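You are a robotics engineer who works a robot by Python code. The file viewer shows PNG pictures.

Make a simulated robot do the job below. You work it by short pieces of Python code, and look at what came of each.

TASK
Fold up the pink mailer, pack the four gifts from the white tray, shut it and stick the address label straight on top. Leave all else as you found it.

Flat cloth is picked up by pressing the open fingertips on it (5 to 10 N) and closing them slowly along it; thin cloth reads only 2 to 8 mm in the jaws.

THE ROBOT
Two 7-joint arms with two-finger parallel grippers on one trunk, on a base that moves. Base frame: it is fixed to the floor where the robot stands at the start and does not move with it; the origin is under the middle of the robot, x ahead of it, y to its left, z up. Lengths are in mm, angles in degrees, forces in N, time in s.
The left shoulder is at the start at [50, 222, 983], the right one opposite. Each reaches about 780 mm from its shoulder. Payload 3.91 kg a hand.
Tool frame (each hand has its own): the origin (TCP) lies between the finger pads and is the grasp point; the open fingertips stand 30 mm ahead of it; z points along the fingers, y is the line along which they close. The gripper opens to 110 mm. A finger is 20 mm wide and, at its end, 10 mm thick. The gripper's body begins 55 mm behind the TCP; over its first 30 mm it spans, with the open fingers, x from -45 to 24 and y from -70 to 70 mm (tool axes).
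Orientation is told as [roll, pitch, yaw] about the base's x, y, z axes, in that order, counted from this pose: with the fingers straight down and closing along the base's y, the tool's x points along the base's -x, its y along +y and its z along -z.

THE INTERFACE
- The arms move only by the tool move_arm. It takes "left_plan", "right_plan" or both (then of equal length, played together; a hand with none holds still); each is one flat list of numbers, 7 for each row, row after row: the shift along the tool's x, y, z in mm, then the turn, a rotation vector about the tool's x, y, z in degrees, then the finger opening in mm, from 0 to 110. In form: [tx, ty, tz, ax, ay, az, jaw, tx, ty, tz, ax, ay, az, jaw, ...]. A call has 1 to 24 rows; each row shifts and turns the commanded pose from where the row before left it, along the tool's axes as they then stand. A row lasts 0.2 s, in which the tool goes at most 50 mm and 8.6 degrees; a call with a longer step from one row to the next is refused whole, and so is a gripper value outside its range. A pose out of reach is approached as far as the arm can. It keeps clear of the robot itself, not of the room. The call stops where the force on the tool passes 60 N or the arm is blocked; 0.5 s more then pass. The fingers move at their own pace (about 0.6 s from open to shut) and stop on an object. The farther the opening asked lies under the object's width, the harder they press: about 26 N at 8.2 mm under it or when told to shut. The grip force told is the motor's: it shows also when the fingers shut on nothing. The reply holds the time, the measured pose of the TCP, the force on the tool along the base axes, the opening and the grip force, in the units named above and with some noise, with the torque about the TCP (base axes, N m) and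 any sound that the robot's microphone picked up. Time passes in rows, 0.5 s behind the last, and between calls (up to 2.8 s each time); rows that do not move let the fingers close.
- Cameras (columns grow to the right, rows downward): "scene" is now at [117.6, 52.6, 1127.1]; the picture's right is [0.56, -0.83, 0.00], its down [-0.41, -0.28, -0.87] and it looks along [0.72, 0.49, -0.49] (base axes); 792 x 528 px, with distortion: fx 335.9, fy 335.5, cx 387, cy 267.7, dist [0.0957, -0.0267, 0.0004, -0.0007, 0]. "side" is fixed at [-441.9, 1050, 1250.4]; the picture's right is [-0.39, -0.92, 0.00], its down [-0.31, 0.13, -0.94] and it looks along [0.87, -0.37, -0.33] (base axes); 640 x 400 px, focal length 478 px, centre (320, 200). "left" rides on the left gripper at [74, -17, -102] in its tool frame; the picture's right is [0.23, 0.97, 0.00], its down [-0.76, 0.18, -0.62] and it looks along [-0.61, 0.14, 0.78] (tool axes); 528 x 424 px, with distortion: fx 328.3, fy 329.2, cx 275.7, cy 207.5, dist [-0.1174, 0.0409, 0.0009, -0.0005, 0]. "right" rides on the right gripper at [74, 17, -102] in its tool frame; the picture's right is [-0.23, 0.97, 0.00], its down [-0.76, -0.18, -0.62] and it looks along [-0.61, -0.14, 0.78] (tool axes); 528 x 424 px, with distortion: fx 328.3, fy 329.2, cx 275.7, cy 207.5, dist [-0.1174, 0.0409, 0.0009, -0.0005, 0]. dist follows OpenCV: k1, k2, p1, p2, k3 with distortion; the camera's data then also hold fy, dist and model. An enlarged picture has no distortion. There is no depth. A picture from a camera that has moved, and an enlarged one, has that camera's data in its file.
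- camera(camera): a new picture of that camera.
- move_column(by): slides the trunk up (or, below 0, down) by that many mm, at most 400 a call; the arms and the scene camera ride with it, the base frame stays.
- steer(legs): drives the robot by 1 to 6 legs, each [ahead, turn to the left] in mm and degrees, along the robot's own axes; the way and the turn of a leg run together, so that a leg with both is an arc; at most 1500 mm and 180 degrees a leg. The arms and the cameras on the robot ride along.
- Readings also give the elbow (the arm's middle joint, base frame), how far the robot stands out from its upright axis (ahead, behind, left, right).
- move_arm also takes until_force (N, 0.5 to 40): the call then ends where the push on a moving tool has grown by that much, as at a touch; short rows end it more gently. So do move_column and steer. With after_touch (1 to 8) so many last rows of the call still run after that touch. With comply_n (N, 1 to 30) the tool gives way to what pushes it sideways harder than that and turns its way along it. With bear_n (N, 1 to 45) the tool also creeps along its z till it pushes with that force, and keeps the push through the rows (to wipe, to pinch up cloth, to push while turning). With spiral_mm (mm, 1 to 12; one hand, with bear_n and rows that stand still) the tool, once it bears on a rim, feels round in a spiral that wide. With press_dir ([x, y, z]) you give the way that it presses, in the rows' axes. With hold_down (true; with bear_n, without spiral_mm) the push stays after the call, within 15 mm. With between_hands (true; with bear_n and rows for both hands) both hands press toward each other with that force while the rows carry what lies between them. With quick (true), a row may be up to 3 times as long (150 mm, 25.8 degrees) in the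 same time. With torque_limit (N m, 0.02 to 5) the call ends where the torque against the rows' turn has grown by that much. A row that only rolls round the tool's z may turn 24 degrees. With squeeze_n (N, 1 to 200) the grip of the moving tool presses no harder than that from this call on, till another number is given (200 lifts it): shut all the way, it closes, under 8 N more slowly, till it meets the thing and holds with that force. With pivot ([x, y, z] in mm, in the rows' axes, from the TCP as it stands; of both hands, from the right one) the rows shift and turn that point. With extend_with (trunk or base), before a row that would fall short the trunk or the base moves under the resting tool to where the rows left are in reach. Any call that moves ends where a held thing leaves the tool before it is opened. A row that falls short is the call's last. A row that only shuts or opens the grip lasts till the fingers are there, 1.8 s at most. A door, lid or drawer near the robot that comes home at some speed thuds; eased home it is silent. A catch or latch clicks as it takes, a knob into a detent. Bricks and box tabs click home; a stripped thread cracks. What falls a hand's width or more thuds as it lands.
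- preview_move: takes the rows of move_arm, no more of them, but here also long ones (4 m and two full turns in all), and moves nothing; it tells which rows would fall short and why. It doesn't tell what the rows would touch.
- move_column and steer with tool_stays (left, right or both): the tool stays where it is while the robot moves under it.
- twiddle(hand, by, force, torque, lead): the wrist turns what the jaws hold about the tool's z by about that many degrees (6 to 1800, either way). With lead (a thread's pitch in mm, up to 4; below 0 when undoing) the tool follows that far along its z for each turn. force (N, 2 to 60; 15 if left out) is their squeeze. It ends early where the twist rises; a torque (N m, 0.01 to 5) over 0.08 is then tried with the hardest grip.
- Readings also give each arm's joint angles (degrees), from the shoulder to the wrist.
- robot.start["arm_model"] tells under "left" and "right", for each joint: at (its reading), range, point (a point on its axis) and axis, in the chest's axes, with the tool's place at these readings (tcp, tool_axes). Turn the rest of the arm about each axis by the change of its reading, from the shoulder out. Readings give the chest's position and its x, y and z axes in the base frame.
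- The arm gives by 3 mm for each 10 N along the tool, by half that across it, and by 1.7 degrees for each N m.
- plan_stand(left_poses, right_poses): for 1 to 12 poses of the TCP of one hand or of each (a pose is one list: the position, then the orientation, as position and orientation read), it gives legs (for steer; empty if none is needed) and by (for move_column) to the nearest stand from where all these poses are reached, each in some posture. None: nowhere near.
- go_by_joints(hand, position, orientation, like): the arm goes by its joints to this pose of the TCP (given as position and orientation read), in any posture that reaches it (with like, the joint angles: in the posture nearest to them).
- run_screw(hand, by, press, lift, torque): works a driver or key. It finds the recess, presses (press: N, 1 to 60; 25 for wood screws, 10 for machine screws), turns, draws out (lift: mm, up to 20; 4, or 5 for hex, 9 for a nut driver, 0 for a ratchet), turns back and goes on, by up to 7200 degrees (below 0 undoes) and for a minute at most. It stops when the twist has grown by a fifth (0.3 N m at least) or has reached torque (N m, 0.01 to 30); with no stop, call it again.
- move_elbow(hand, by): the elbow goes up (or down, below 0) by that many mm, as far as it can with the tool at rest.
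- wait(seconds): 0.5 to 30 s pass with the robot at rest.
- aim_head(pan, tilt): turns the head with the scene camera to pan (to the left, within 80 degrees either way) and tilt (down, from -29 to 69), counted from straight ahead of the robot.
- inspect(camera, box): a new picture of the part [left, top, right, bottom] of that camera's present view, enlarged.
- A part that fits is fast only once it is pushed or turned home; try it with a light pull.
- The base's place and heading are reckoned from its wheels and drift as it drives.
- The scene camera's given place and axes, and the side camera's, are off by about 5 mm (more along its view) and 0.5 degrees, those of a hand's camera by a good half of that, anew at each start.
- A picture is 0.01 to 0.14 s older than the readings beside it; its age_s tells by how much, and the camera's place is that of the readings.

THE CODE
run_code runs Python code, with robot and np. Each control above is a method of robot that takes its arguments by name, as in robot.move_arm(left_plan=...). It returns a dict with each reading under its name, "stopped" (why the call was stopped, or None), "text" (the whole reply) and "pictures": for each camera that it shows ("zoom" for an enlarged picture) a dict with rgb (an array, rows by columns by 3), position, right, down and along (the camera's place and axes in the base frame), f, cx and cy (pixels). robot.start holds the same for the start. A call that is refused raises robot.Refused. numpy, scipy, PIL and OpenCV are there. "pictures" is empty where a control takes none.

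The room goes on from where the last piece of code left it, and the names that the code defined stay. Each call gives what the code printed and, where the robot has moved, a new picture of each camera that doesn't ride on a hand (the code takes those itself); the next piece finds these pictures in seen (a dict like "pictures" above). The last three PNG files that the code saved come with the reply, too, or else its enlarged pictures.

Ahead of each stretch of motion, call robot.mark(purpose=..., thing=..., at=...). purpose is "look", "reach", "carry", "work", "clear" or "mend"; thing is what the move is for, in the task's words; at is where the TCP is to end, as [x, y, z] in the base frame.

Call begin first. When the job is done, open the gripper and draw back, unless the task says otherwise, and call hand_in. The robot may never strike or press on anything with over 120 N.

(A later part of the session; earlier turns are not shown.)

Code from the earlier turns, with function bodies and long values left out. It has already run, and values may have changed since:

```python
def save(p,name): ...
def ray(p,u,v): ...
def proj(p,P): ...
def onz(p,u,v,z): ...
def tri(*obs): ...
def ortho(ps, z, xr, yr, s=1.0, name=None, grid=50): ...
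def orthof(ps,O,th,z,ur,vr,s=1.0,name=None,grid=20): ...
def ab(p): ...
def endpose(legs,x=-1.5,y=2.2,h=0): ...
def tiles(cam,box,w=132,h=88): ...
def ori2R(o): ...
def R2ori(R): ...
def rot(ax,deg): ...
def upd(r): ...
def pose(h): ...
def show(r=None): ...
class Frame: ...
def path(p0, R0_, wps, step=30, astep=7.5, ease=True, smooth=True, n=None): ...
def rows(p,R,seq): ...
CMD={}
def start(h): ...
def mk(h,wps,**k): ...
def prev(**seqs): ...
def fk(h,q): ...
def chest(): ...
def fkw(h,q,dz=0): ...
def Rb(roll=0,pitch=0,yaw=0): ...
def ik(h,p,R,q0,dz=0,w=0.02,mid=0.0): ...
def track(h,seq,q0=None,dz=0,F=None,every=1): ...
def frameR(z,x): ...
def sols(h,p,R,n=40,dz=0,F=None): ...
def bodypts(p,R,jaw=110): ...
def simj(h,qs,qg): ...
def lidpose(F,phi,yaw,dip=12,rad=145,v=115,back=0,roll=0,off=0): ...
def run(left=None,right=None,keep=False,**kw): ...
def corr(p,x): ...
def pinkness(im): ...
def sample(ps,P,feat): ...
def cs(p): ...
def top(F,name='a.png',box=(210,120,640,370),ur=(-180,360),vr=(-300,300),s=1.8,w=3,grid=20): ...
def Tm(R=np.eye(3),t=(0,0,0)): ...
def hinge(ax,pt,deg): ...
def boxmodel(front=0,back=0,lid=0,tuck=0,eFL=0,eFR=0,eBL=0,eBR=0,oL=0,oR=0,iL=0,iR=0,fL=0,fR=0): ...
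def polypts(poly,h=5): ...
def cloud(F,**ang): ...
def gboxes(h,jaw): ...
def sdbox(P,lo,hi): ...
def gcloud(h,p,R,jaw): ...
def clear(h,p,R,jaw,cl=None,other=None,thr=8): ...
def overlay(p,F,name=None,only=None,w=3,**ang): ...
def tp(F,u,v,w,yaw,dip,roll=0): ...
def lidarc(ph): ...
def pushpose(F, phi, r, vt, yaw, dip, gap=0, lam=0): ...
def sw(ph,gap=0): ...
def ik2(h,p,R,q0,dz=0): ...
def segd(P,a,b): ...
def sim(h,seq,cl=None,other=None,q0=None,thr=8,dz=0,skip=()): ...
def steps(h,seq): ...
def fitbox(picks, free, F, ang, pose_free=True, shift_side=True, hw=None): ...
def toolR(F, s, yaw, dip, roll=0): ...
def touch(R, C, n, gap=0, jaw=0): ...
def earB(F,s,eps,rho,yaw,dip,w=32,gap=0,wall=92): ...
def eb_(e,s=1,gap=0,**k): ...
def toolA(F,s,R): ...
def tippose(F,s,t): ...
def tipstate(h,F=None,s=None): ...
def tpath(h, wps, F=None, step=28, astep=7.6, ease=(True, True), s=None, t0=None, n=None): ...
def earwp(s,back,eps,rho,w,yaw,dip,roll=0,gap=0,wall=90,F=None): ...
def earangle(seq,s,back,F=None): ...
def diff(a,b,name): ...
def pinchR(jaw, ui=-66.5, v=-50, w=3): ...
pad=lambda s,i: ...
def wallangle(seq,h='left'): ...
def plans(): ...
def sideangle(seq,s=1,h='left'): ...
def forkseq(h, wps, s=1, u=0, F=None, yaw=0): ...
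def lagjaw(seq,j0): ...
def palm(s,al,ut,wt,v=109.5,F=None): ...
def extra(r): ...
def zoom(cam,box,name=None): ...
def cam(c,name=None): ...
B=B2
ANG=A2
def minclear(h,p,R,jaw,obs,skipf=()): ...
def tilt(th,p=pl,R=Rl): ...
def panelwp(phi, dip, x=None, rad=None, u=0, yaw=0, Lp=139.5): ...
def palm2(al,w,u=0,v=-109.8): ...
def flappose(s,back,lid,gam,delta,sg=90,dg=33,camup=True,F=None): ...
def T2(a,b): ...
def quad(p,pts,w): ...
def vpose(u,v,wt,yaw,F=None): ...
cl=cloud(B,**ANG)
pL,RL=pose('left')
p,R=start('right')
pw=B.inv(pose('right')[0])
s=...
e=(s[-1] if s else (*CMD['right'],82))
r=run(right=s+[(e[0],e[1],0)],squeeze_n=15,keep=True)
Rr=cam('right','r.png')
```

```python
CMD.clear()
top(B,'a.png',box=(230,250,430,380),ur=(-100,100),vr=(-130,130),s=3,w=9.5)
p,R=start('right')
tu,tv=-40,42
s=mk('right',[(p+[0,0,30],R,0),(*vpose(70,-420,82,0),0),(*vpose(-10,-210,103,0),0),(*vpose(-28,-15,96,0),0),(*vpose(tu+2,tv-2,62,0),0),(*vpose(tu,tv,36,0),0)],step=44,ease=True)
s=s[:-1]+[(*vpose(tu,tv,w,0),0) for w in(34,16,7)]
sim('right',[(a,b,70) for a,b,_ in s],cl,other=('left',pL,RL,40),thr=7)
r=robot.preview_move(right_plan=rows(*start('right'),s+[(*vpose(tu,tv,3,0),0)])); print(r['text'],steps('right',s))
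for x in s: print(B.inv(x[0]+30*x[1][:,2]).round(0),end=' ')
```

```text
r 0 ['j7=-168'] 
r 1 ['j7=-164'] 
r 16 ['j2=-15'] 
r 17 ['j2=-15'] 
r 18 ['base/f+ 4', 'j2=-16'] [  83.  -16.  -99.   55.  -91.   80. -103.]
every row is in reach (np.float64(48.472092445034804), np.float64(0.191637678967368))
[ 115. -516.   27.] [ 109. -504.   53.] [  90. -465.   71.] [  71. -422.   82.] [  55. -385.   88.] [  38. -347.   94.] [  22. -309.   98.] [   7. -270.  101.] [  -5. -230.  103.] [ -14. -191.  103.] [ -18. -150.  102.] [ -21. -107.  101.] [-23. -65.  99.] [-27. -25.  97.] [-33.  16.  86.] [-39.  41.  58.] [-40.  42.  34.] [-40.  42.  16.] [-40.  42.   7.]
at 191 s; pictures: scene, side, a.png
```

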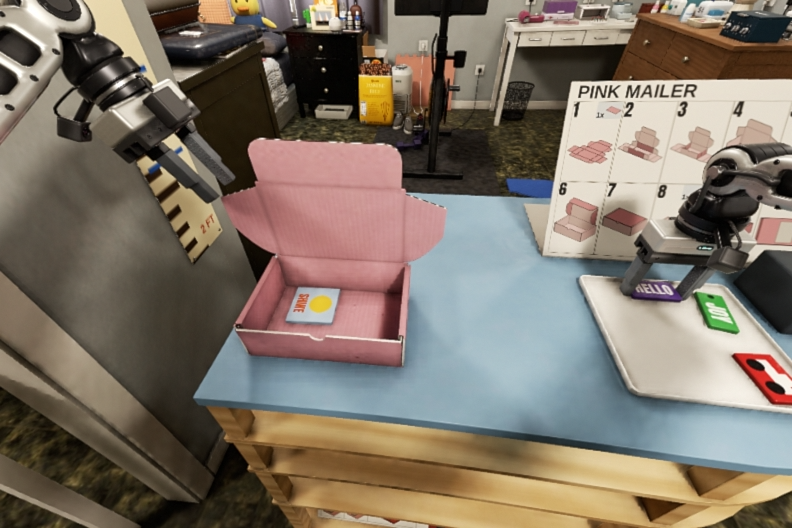

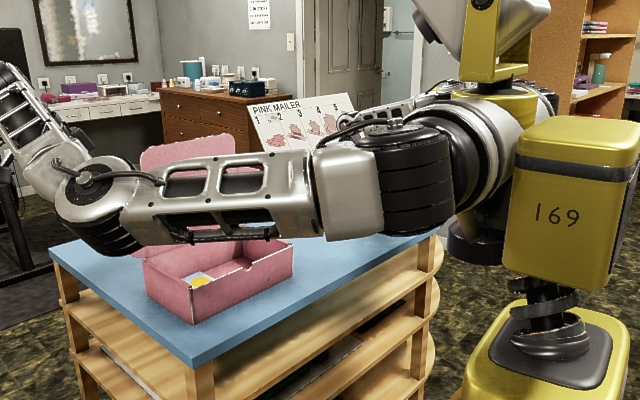

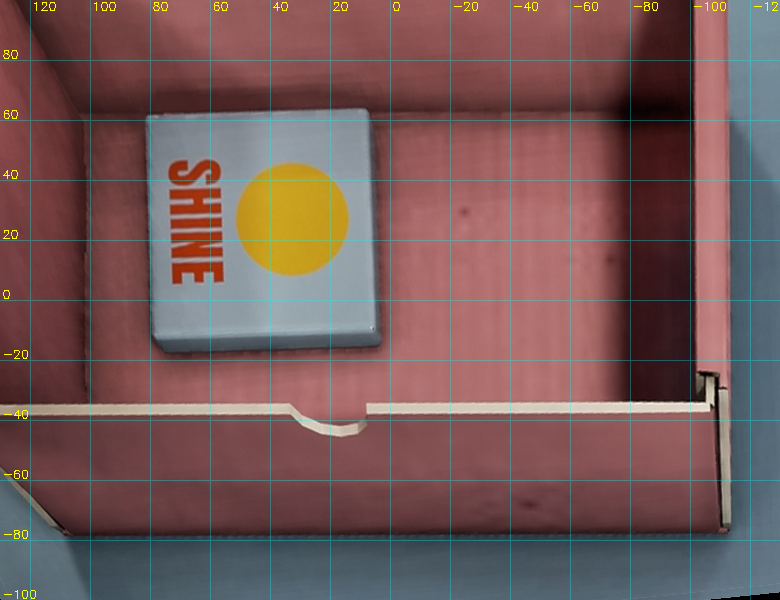

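```python
tu,tv=-38.5,42
s=mk('right',[(p+[0,0,30],R,0),(*vpose(70,-420,82,0),0),(*vpose(-10,-210,103,0),0),(*vpose(-28,-15,96,0),0),(*vpose(tu+2,tv-2,62,0),0),(*vpose(tu,tv,36,0),0)],step=44,ease=True)
s=s[:-1]+[(*vpose(tu,tv,w,0),0) for w in(34,16,7)]
robot.mark(purpose='carry',thing='purple HELLO gift into the pink mailer',at=[float(x) for x in vpose(tu,tv,4,0)[0]])
r=run(right=s,keep=True)
Rr=cam('right'); overlay(Rr,B,'r.png',**ANG)
```

```text
stopped: None
  > right joints allow a turn about the tool's z of: [280.0, -60.0]
left B [ 74.7 176.  210.9] oriB [  1.7 -29.9 -91.1] F [-0.3 -0.6 -0.4] M [0.03, 0.0, -0.01] jaw 40.3 0.1 q [78.7, 33.7, -46.0, 52.2, 88.9, -106.8, -77.7]
right B [-37.   45.7  39.1] oriB [0.2 0.  0.2] F [-0.7  1.  -0.6] M [0.0, -0.04, -0.04] jaw 69.2 15.8 q [86.6, -16.9, -105.1, 53.5, -84.1, 76.5, -103.8]
t 195.6 chest [-7.6, 590.9, 1115.0]
at 196 s; pictures: scene, side, r.png
```

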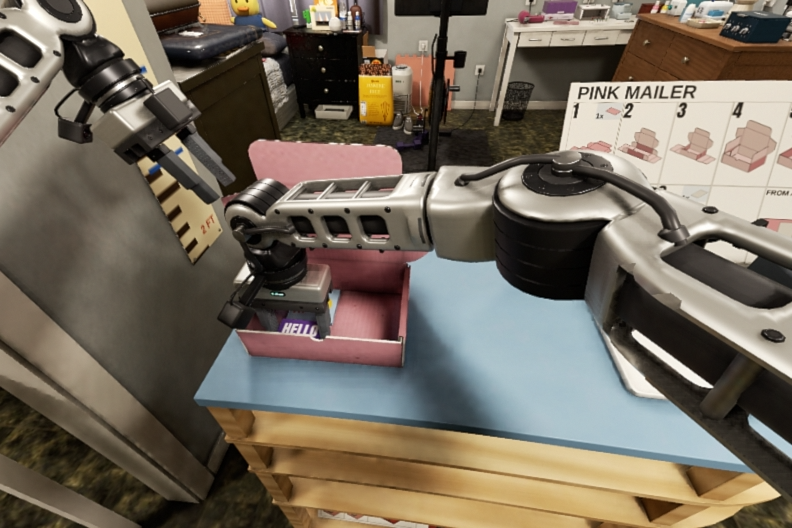

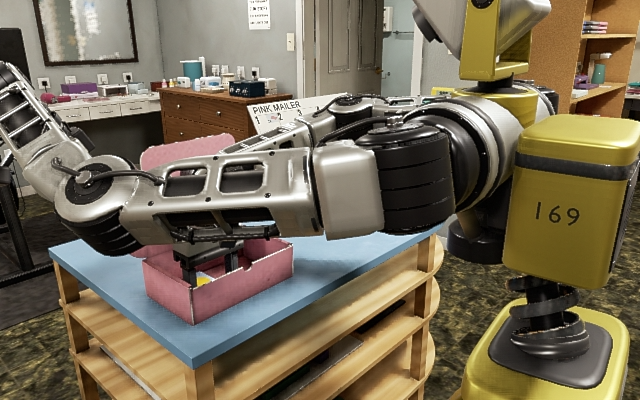

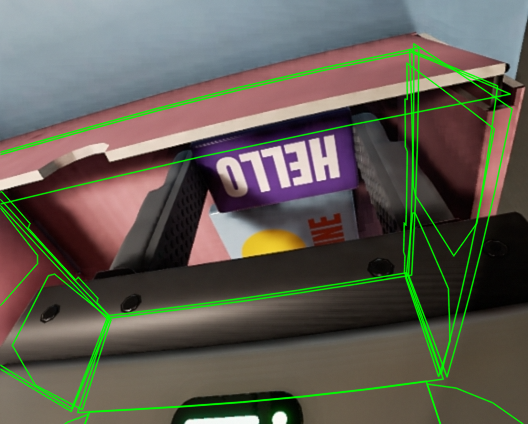

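```python
q_=vpose(tu-2,tv-2,2.6,0)
r=run(right=[(*q_,0),(*q_,0),(*q_,77)],keep=True)
Rr=cam('right','r.png')
Zc=cs(zoom('scene',(250,290,350,356),'a.png'))
```

```text
stopped: None
  > right joints allow a turn about the tool's z of: [280.0, -60.0]
left B [ 74.7 176.  210.9] oriB [  1.7 -29.9 -91.1] F [ 0.6 -0.1 -0.9] M [0.0, 0.0, 0.04] jaw 40.3 0.0 q [78.7, 33.7, -46.0, 52.2, 88.9, -106.8, -77.7]
right B [-37.3  42.7  34.9] oriB [0.2 0.  0.1] F [ 0.3 -0.3 -0.1] M [0.0, 0.0, 0.02] jaw 77.2 0.2 q [86.3, -16.3, -105.5, 54.4, -84.5, 76.0, -103.4]
t 196.5 chest [-7.6, 590.9, 1115.0]
at 197 s; pictures: scene, side, r.png, a.png
```

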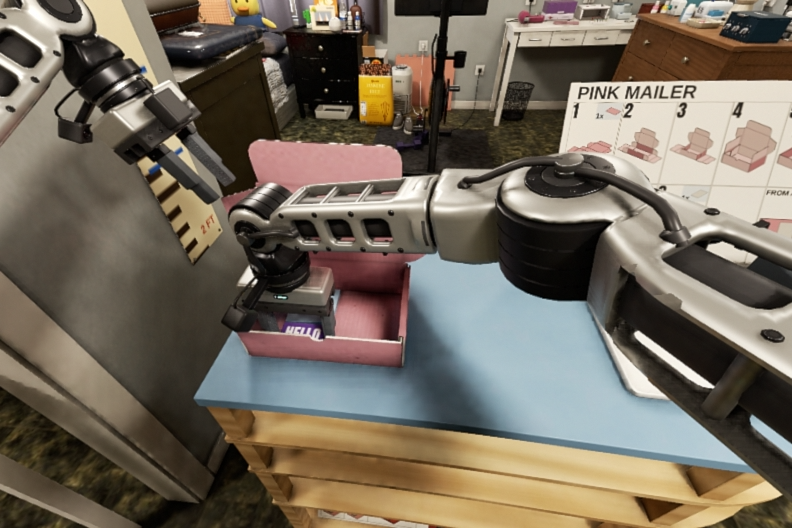

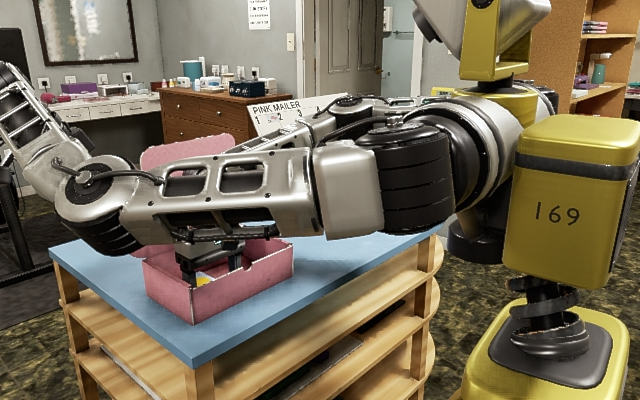

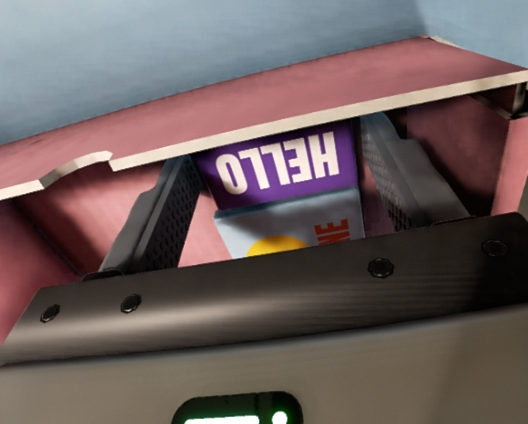

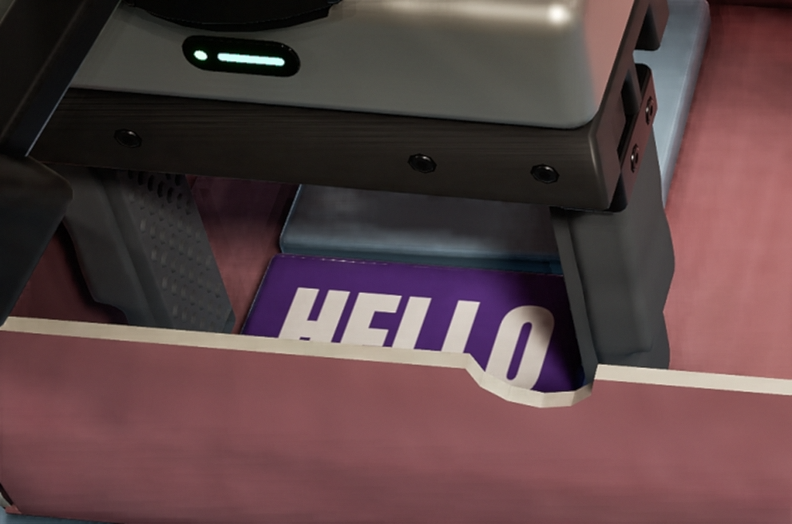

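```python
p,R=start('right')
s=mk('right',[(p+[0,0,35],R,77),(*vpose(-34,30,75,0),77),(*vpose(-30,-30,98,0),60),(*vpose(-28,-230,102,0),56),(*vpose(-22,-490,80,2),56),(*vpose(-18,-580,42,3),56)],step=46)
sim('right',s,cl,other=('left',pL,RL,40),thr=7)
r=robot.preview_move(right_plan=rows(*start('right'),s+[(*vpose(-18,-586,20,3.5),56),(*vpose(-18,-586,4,3.5),56)])); print(r['text'])
if 'every row' in r['text']:
    robot.mark(purpose='reach',thing='red car gift in the white tray',at=[float(x) for x in vpose(-18,-586,4,3.5)[0]])
    r=run(right=s,keep=True)
    Rr=cam('right','r.png')
    im=orthof([Rr],B.o,B.th,800.5+10,(-100,60),(-680,-520),4,'a.png',10)
```

```text
r 16 ['j7=-167'] [  95.   82. -105.   92.  -90.   79. -167.]
every row is in reach
stopped: None
  > right joints allow a turn about the tool's z of: [330.0, 0.0]
left B [ 74.7 176.  210.9] oriB [  1.7 -29.9 -91.1] F [ 0.1  0.3 -0.8] M [0.0, 0.03, 0.0] jaw 40.3 0.0 q [78.7, 33.7, -46.0, 52.3, 88.9, -106.8, -77.7]
right B [ -18.2 -578.    71.5] oriB [0.2 0.  3.2] F [ 0.1  0.3 -0.3] M [0.0, 0.02, -0.01] jaw 55.9 0.1 q [98.0, 81.2, -109.0, 92.2, -89.1, 78.9, -166.4]
t 200.5 chest [-7.6, 590.9, 1115.3]
at 200 s; pictures: scene, side, r.png, a.png
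```

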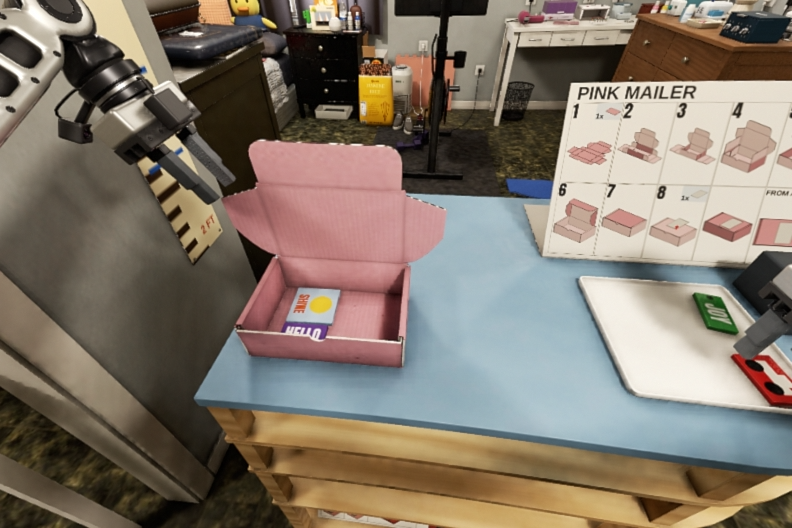

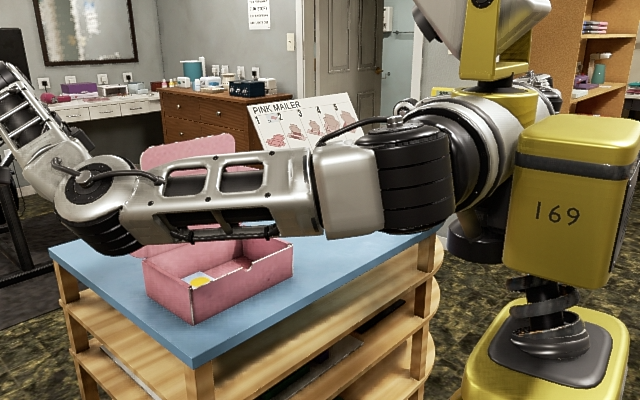

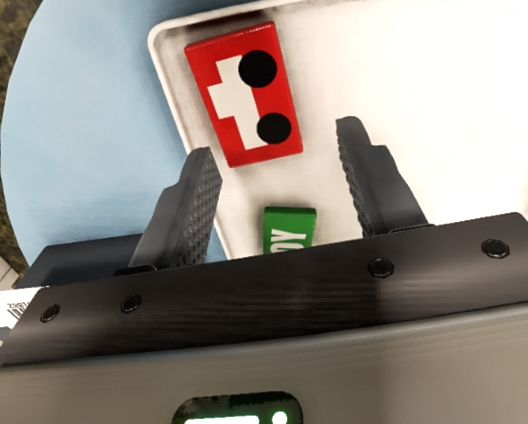

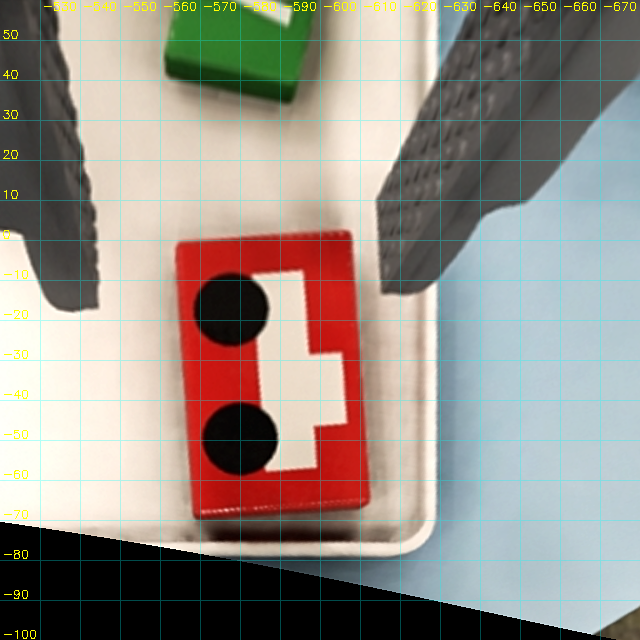

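```python
cu,cv=-17,-586.9
s=[(*vpose(cu,cv+1,30,3.8),54),(*vpose(cu,cv,19,3.8),54),(*vpose(cu,cv,15,3.8),54)]
r=run(right=s,keep=True)
Rr=cam('right','r.png')
im=orthof([Rr],B.o,B.th,800.5+11,(-80,40),(-650,-530),5,'a.png',10)
```

```text
stopped: None
  > right joints allow a turn about the tool's z of: [340.0, 0.0]
left B [ 74.7 176.  210.9] oriB [  1.7 -29.9 -91.1] F [ 1.  -0.1 -0.1] M [-0.01, 0.0, 0.02] jaw 40.3 0.1 q [78.7, 33.7, -46.0, 52.3, 88.9, -106.8, -77.7]
right B [ -15.2 -585.    45.2] oriB [0.1 0.1 3.6] F [-0.   0.2 -0.1] M [-0.02, -0.02, 0.03] jaw 53.9 0.1 q [94.5, 80.2, -110.2, 89.5, -89.0, 74.2, -168.5]
t 201.4 chest [-7.6, 590.9, 1115.3]
at 201 s; pictures: scene, side, r.png, a.png
```

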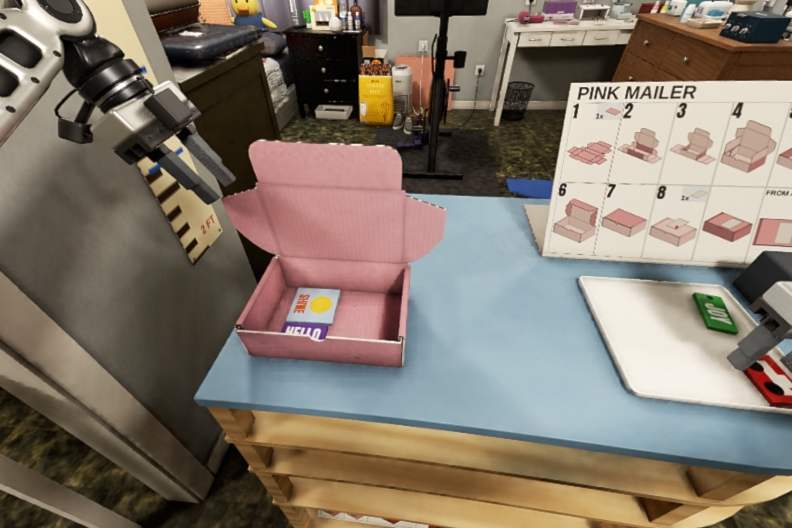

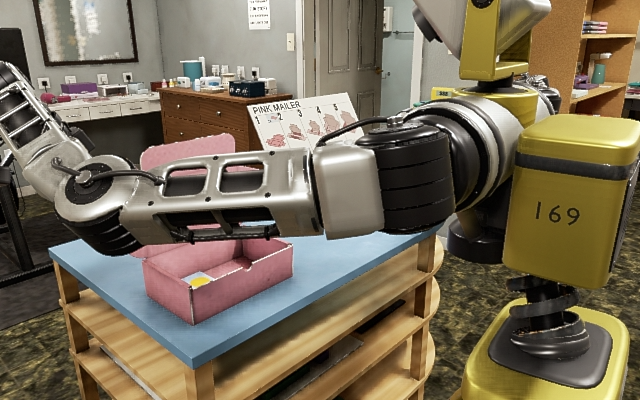

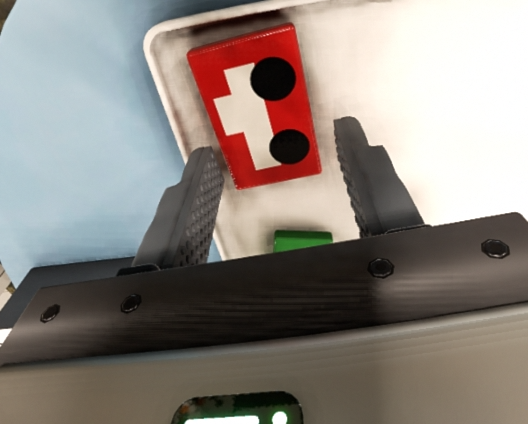

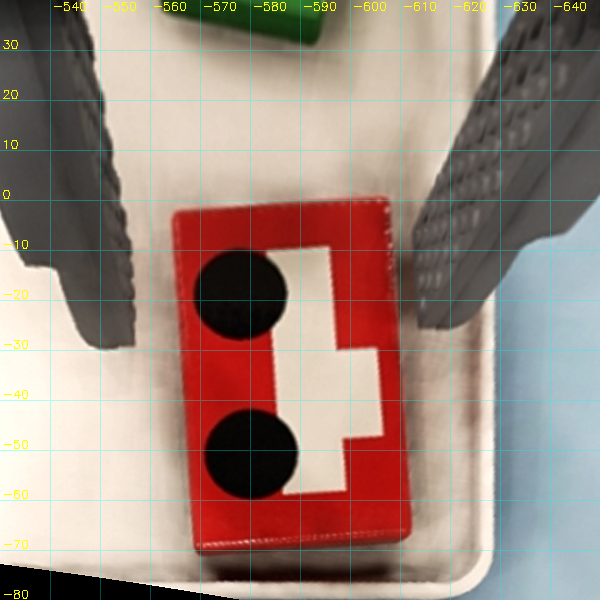

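```python
s=[(*vpose(cu-2,cv+0.5,9,3.8),54),(*vpose(cu-2,cv+0.5,4.1,3.8),54)]
r=run(right=s,keep=True,until_force=3)
if not r.get('stopped') and B.inv(pose('right')[0])[2]<36:
    r=run(right=[(s[-1][0],s[-1][1],0)],squeeze_n=15,keep=True)
Rr=cam('right','r.png')
im=orthof([Rr],B.o,B.th,800.5+11,(-80,40),(-650,-530),5,'a.png',10)
```

```text
stopped: None
  > right joints allow a turn about the tool's z of: [340.0, 0.0]
left B [ 74.8 175.9 210.9] oriB [  1.7 -29.9 -91.1] F [0.5 0.3 0.4] M [0.0, 0.01, 0.01] jaw 40.3 0.1 q [78.7, 33.7, -46.0, 52.3, 88.9, -106.8, -77.7]
right B [ -18.1 -584.2   32.9] oriB [0.  0.1 3.6] F [-0.5 -0.3 -0.4] M [-0.02, 0.01, 0.0] jaw 53.9 0.1 q [93.1, 80.0, -110.7, 89.6, -89.3, 72.3, -168.2]
t 202.2 chest [-7.5, 590.9, 1115.3]
stopped: None
  > right joints allow a turn about the tool's z of: [340.0, 0.0]
left B [ 74.7 176.  210.9] oriB [  1.7 -29.9 -91.1] F [-0.6 -0.7  1.2] M [-0.02, 0.01, 0.01] jaw 40.3 0.0 q [78.7, 33.7, -46.0, 52.3, 88.9, -106.8, -77.7]
right B [ -18.1 -584.2   33. ] oriB [0.1 0.1 3.6] F [ 0.7 -0.4  0.5] M [0.02, 0.0, 0.0] jaw 44.2 15.5 q [93.0, 80.0, -110.7, 89.5, -89.2, 72.3, -168.2]
t 203.2 chest [-7.6, 590.9, 1115.3]
at 203 s; pictures: scene, side, r.png, a.png
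```

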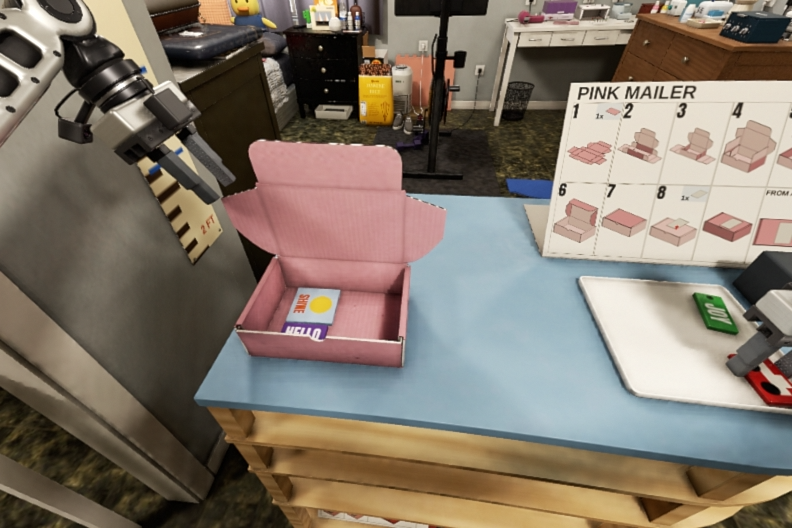

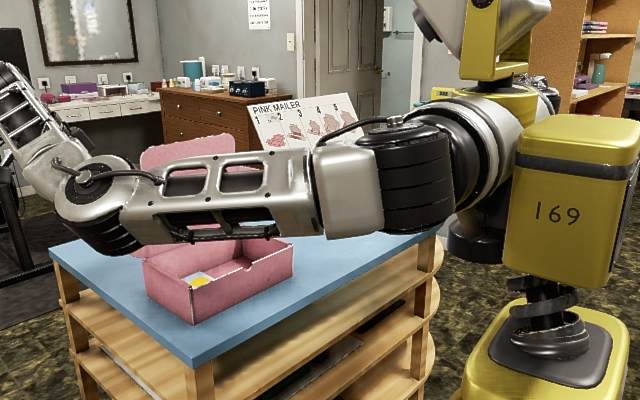

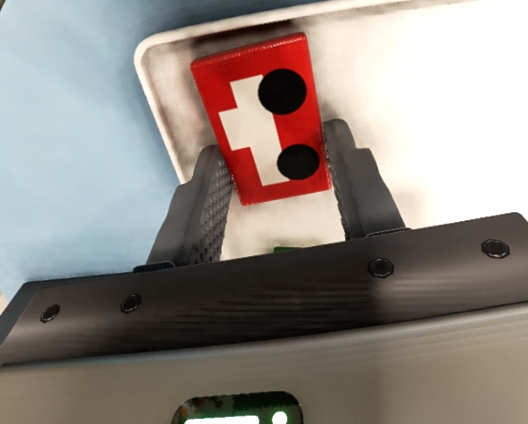

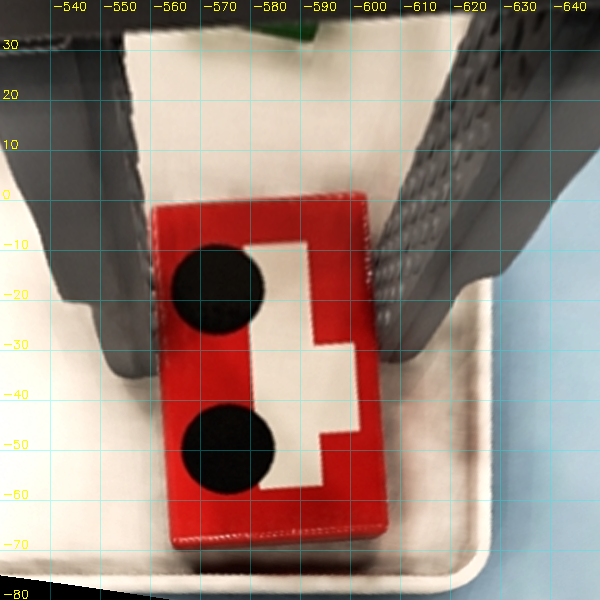

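```python
p,R=start('right')
tu,tv=12,-36.5
s=mk('right',[(p+[0,0,32],R,0),(*vpose(-12,-490,82,3),0),(*vpose(0,-230,103,0),0),(*vpose(5,-85,97,0),0),(*vpose(tu-1,tv-3,64,0),0),(*vpose(tu,tv,36,0),0)],step=44,ease=True)
s=s[:-1]+[(*vpose(tu,tv,w,0),0) for w in(34,19,12)]
sim('right',[(a,b,45) for a,b,_ in s],cl,other=('left',pL,RL,40),thr=7)
r=robot.preview_move(right_plan=rows(*start('right'),s+[(*vpose(tu,tv,3,0),0)])); print(r['text'],steps('right',s))
for x in s: print(B.inv(x[0]+30*x[1][:,2]).round(0),end=' ')
if 'every row' in r['text'] and steps('right',s)[0]<50:
    robot.mark(purpose='carry',thing='red car gift into the pink mailer',at=[float(x) for x in vpose(tu,tv,4,0)[0]])
    r=run(right=s,keep=True)
    Rr=cam('right'); overlay(Rr,B,'r.png',**ANG)
    im=orthof([Rr],B.o,B.th,800.5+10,(-80,80),(-120,60),4,'a.png',10)
```

```text
r 0 ['j7=-169'] 
r 1 ['j7=-166'] 
r 17 [] [  87.   -2. -103.   63.  -87.   77. -109.]
every row is in reach (np.float64(48.84228833705481), np.float64(0.483))
[ -19. -586.   27.] [ -18. -573.   55.] [ -15. -528.   73.] [ -12. -482.   83.] [  -9. -442.   89.] [  -7. -401.   94.] [  -5. -358.   98.] [  -3. -316.  101.] [  -2. -273.  102.] [  -0. -231.  103.] [   1. -188.  103.] [   2. -145.  101.] [   4. -103.   99.] [  7. -64.  89.] [ 11. -38.  58.] [ 12. -37.  34.] [ 12. -37.  19.] [ 12. -37.  12.] stopped: None
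  > right joints allow a turn about the tool's z of: [290.0, -60.0]
left B [ 74.8 176.1 210.9] oriB [  1.7 -29.9 -91.1] F [0.2 0.  0.1] M [0.01, 0.0, 0.01] jaw 40.3 0.1 q [78.4, 33.7, -45.9, 52.4, 88.8, -106.7, -77.8]
right B [ 15.4 -34.7  41.9] oriB [ 0.2 -0.2 -0. ] F [ 0.3  0.1 -0.9] M [0.02, 0.0, 0.0] jaw 44.2 14.9 q [88.7, -3.2, -106.2, 61.5, -83.5, 75.0, -109.9]
t 207.2 chest [-8.9, 591.4, 1115.8]
at 207 s; pictures: scene, side, r.png, a.png
```

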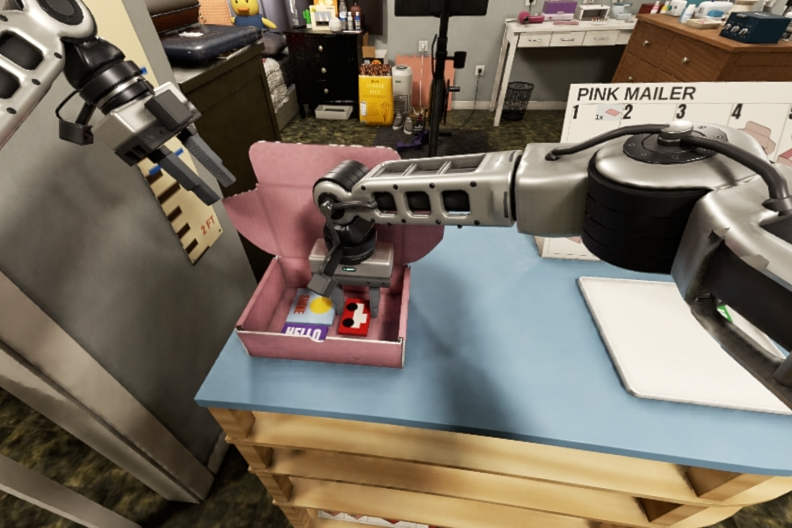

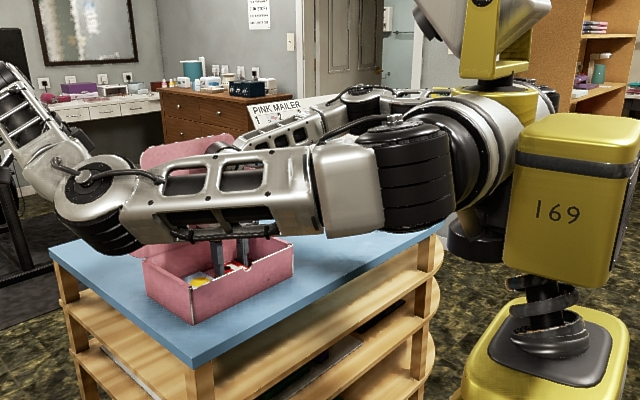

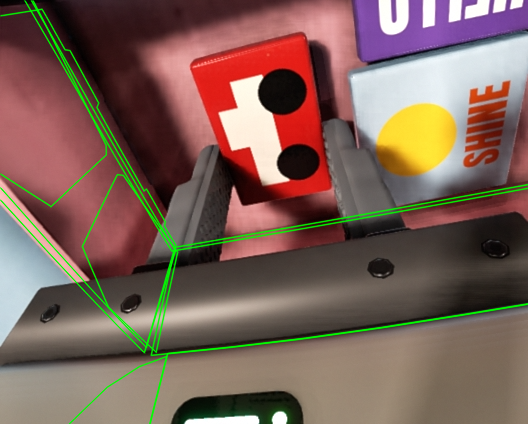

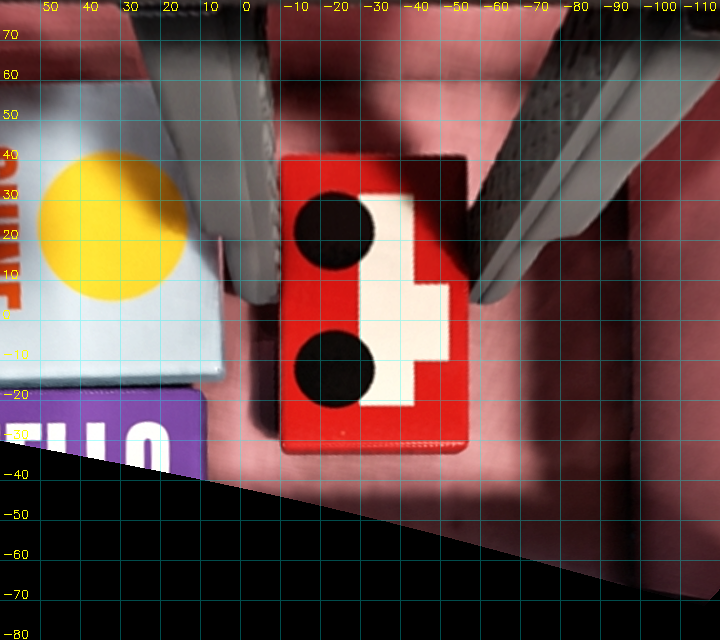

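```python
q_=vpose(tu-1,tv+1,3.6,0)
r=run(right=[(*vpose(tu-1,tv+1,6,0),0),(*q_,0),(*q_,0),(*q_,50.5)],keep=True)
p,R=start('right')
ju,jv,jy=77.5,-587,-103
s=mk('right',[(p+[0,0,35],R,50.5),(*vpose(6,-45,78,-3),50.5),(*vpose(0,-100,100,-12),60),(*vpose(-5,-260,103,-45),86),(*vpose(50,-490,88,-90),86),(*vpose(ju,jv+3,42,jy),86)],step=46,astep=8)
sim('right',s,cl,other=('left',pL,RL,40),thr=9)
r=robot.preview_move(right_plan=rows(*start('right'),s+[(*vpose(ju,jv,20,jy),86),(*vpose(ju,jv,4,jy),86)])); print(r['text'],len(s))
```

```text
stopped: None
  > right joints allow a turn about the tool's z of: [280.0, -60.0]
left B [ 74.8 175.9 210.9] oriB [  1.7 -29.9 -91.1] F [ 0.8  0.2 -0.3] M [0.01, 0.02, 0.0] jaw 40.3 0.0 q [78.4, 33.7, -45.9, 52.4, 88.8, -106.7, -77.8]
right B [ 14.  -33.5  34.4] oriB [ 0.1 -0.2 -0. ] F [-0.6 -0.7  0.1] M [0.0, -0.02, -0.01] jaw 50.5 0.0 q [87.8, -3.6, -106.7, 61.2, -84.0, 74.3, -109.7]
t 208.3 chest [-8.9, 591.4, 1115.8]
r 16 [] [  97.   61. -113.   62.  -79.   76.  -72.]
every row is in reach 17
at 208 s; pictures: scene, side
```

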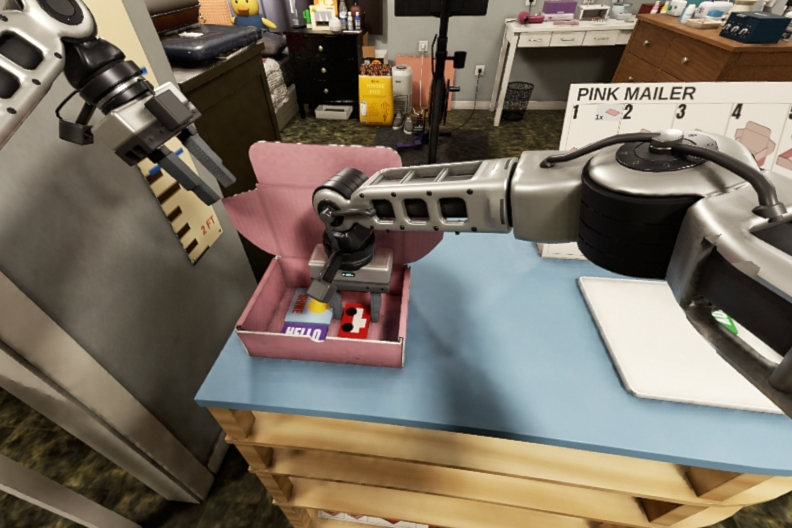

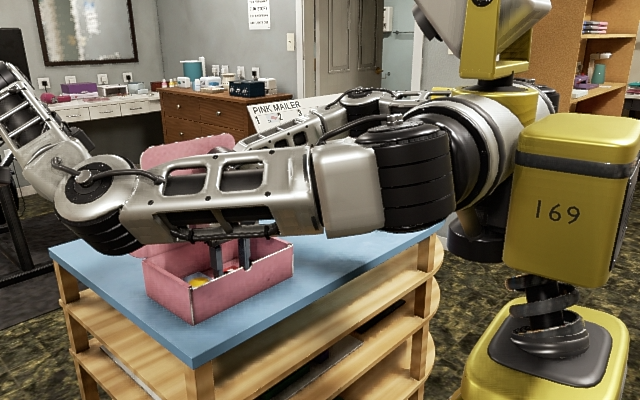

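```python
def lpose(u,v,wt,yaw,lean,F=None):
    F=F or B; R=F.R@ori2R([0,-lean,yaw]); return F([u,v,wt])-30*R[:,2],R
s=mk('right',[(p+[0,0,35],R,50.5),(*vpose(6,-45,78,-3),50.5),(*vpose(0,-100,100,-12),60),(*lpose(-5,-260,103,-45,2),86),(*lpose(50,-490,88,-90,5),86),(*lpose(ju,jv+3,42,jy,7),86)],step=46,astep=8)
r=robot.preview_move(right_plan=rows(*start('right'),s+[(*lpose(ju,jv,20,jy,7),86),(*lpose(ju,jv,4,jy,7),86)])); print(r['text'],len(s),steps('right',s))
if 'every row' in r['text']:
    robot.mark(purpose='reach',thing='green JOY gift in the white tray',at=[float(x) for x in lpose(ju,jv,4,jy,7)[0]])
    r=run(right=s,keep=True)
    Rr=cam('right','r.png')
    im=orthof([Rr],B.o,B.th,800.5+10,(0,180),(-700,-520),3.5,'a.png',10)
```

```text
every row is in reach 17 (np.float64(45.033326337280485), np.float64(7.526191201397955))
stopped: None
  > right joints allow a turn about the tool's z of: [240.0, -100.0]
left B [ 74.8 175.9 211.1] oriB [  1.7 -29.9 -91.1] F [-0.5 -0.3  0.4] M [0.02, 0.01, 0.03] jaw 40.3 0.0 q [79.0, 33.6, -45.9, 52.1, 88.8, -107.1, -77.6]
right B [  78.7 -578.4   74. ] oriB [  -0.1   -6.9 -103. ] F [-0.2 -0.  -0.4] M [0.01, 0.0, -0.02] jaw 86.5 0.1 q [100.1, 58.7, -117.7, 65.0, -83.3, 78.0, -66.0]
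t 212.2 chest [-7.7, 591.0, 1112.0]
at 212 s; pictures: scene, side, r.png, a.png
```

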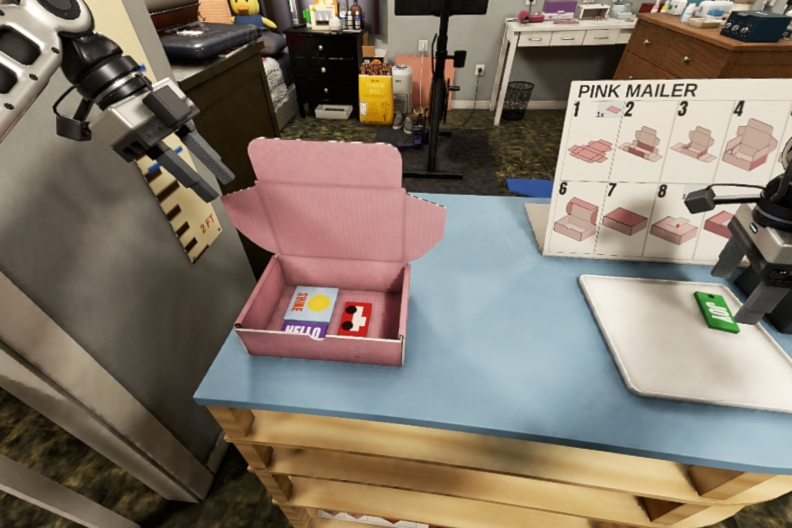

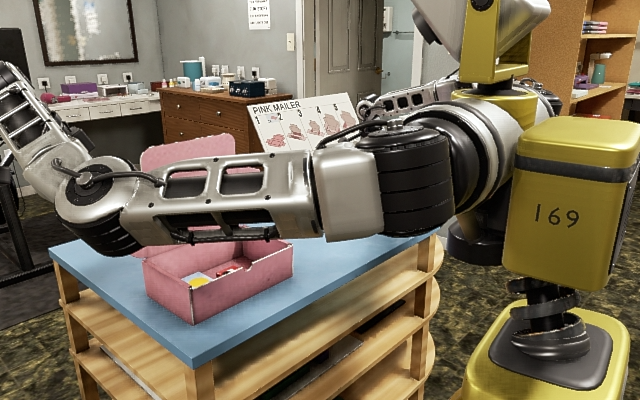

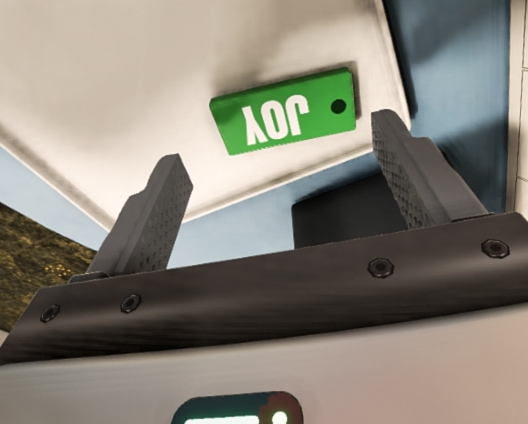

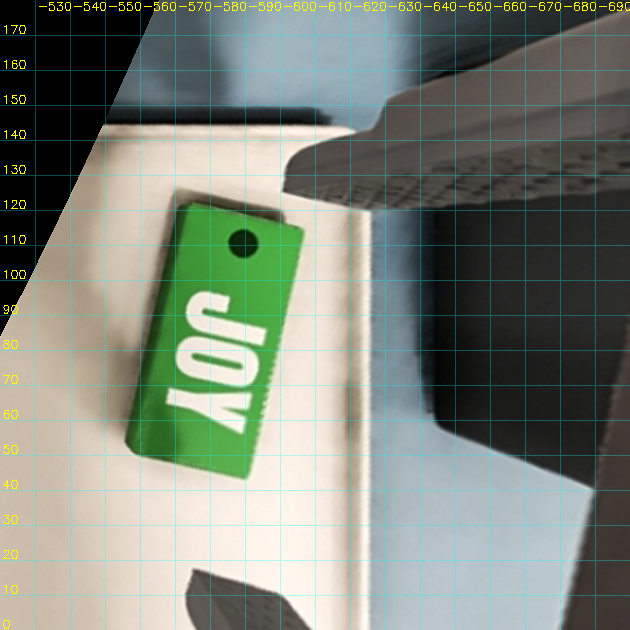

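```python
ju,jv=80.6,-585
s=[(*lpose(ju-1,jv,29,jy,7),85),(*lpose(ju,jv,15,jy,7),85),(*lpose(ju,jv,7,jy,7),85)]
r=run(right=s,keep=True)
dw=B.inv(pose('right')[0]+30*pose('right')[1][:,2])[2]-7; print('dw',dw)
q_=lpose(ju,jv,4.8-dw,jy,7)
r=run(right=[(*q_,85),(*q_,0)],squeeze_n=15,keep=True)
Rr=cam('right','r.png')
```

```text
stopped: None
  > right joints allow a turn about the tool's z of: [240.0, -100.0]
left B [ 74.8 175.9 210.9] oriB [  1.7 -29.9 -91.1] F [ 0.3 -0.1 -0.5] M [-0.01, -0.03, 0.01] jaw 40.3 0.1 q [79.0, 33.6, -45.9, 52.1, 88.8, -107.1, -77.6]
right B [  83.2 -579.2   37.2] oriB [   0.    -6.9 -103. ] F [ 0.5 -0.3 -0.3] M [-0.01, -0.01, -0.01] jaw 84.6 0.1 q [94.6, 56.4, -117.4, 61.0, -82.5, 73.4, -67.1]
t 213.1 chest [-7.7, 591.0, 1112.0]
dw 0.41727974211664787
stopped: None
  > right joints allow a turn about the tool's z of: [240.0, -100.0]
left B [ 74.8 175.9 210.9] oriB [  1.7 -29.9 -91.1] F [-0.2 -0.1  0.2] M [0.01, 0.01, 0.0] jaw 40.3 0.1 q [79.0, 33.6, -45.9, 52.1, 88.8, -107.1, -77.6]
right B [  83.1 -580.6   36. ] oriB [   0.    -6.9 -103. ] F [-0.2  0.8  0.2] M [-0.03, -0.01, 0.01] jaw 74.0 15.5 q [94.3, 56.4, -117.4, 61.1, -82.5, 73.1, -67.1]
t 214.2 chest [-7.6, 591.0, 1112.0]
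at 214 s; pictures: scene, side, r.png
```

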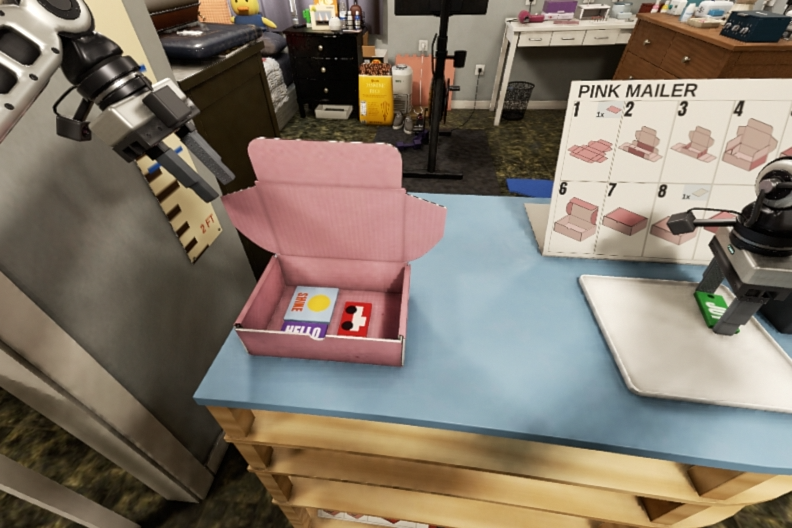

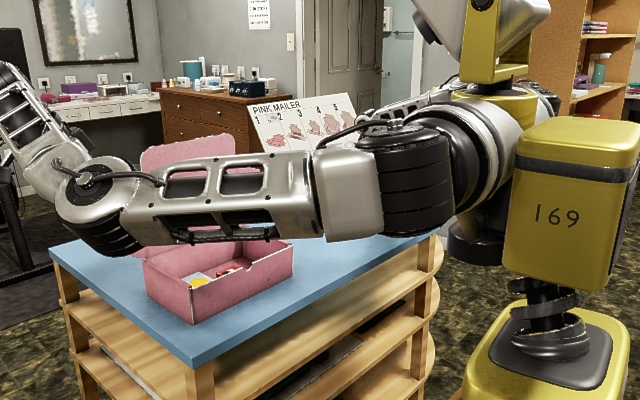

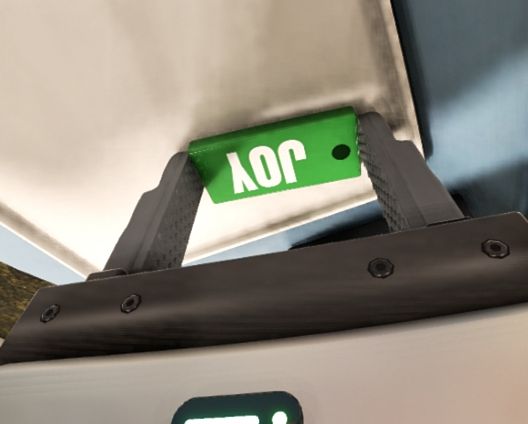

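```python
p,R=start('right')
tu,tv=-10,-78
s=mk('right',[(p+[0,0,32],R,0),(*lpose(45,-490,82,-99,7),0),(*lpose(-12,-280,102,-92,7),0),(*lpose(-13,-125,98,-90,7),0),(*lpose(tu,tv-2,70,-90,7),0),(*lpose(tu,tv,40,-90,7),0)],step=43,ease=True)
s=s[:-1]+[(*lpose(tu,tv,w,-90,7),0) for w in(38,22,15)]
sim('right',[(a,b,75) for a,b,_ in s],cl,other=('left',pL,RL,40),thr=9)
r=robot.preview_move(right_plan=rows(*start('right'),s+[(*lpose(tu,tv,3,-90,7),0)])); print(r['text'],steps('right',s))
for x in s: print(B.inv(x[0]+30*x[1][:,2]).round(0),end=' ')
```

```text
r 17 [] [  94.    1. -111.   73.  -82.   78.  -13.]
every row is in reach (np.float64(47.49148152037374), np.float64(1.437690509115227))
[  81. -585.   26.] [  77. -575.   53.] [  62. -536.   71.] [  46. -493.   81.] [  34. -456.   88.] [  21. -418.   93.] [   9. -380.   97.] [  -1. -340.  100.] [  -9. -301.  102.] [ -14. -262.  102.] [ -15. -221.  102.] [ -15. -180.  101.] [ -14. -141.   99.] [ -12. -101.   90.] [-10. -79.  62.] [-10. -78.  38.] [-10. -78.  22.] [-10. -78.  15.]
at 214 s; pictures: scene, side
```

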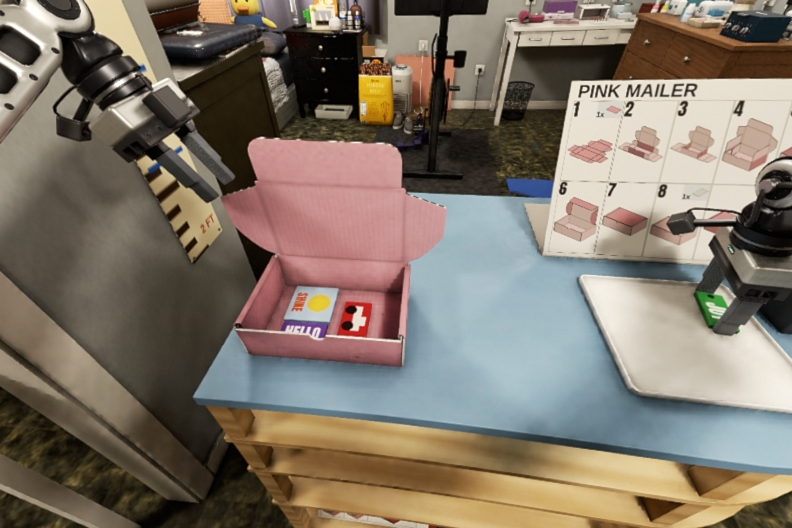

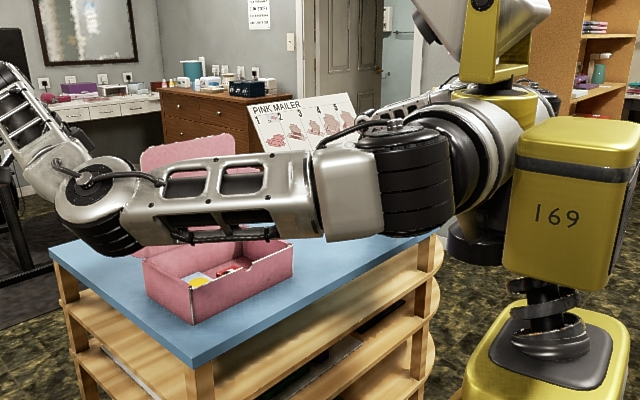

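```python
s=s[:12]+[(*lpose(u_,v_,w_,-90,7),0) for u_,v_,w_ in[(-14,-140,101),(-12,-102,98),(-10,-77,86),(-10,-75,62),(-10,-77,38),(-10,-78,22),(-10,-78,15)]]
print(steps('right',s))
robot.mark(purpose='carry',thing='green JOY gift into the pink mailer',at=[float(x) for x in lpose(tu,tv,6,-90,7)[0]])
r=run(right=s,keep=True)
Rr=cam('right'); overlay(Rr,B,'r.png',**ANG)
Zc=cs(zoom('scene',(320,270,440,350),'a.png'))
print(B.inv(pose('right')[0]+30*pose('right')[1][:,2]))
```

```text
(np.float64(47.49148152037374), np.float64(1.437690509115227))
stopped: None
  > right joints allow a turn about the tool's z of: [190.0, -150.0]
left B [ 74.7 176.  210.9] oriB [  1.7 -29.9 -91.1] F [-0.5  0.1 -0.4] M [-0.04, 0.01, -0.05] jaw 40.3 0.1 q [78.7, 33.7, -45.9, 52.2, 88.8, -106.9, -77.7]
right B [ -8.6 -71.1  45. ] oriB [ -0.1  -6.8 -90.1] F [0.7 0.  0.1] M [0.01, -0.01, -0.03] jaw 74.0 14.9 q [93.0, 0.5, -110.8, 72.5, -82.0, 77.9, -13.7]
t 218.5 chest [-6.0, 589.7, 1114.0]
[ -8.7 -74.6  15.2]
at 218 s; pictures: scene, side, r.png, a.png
```

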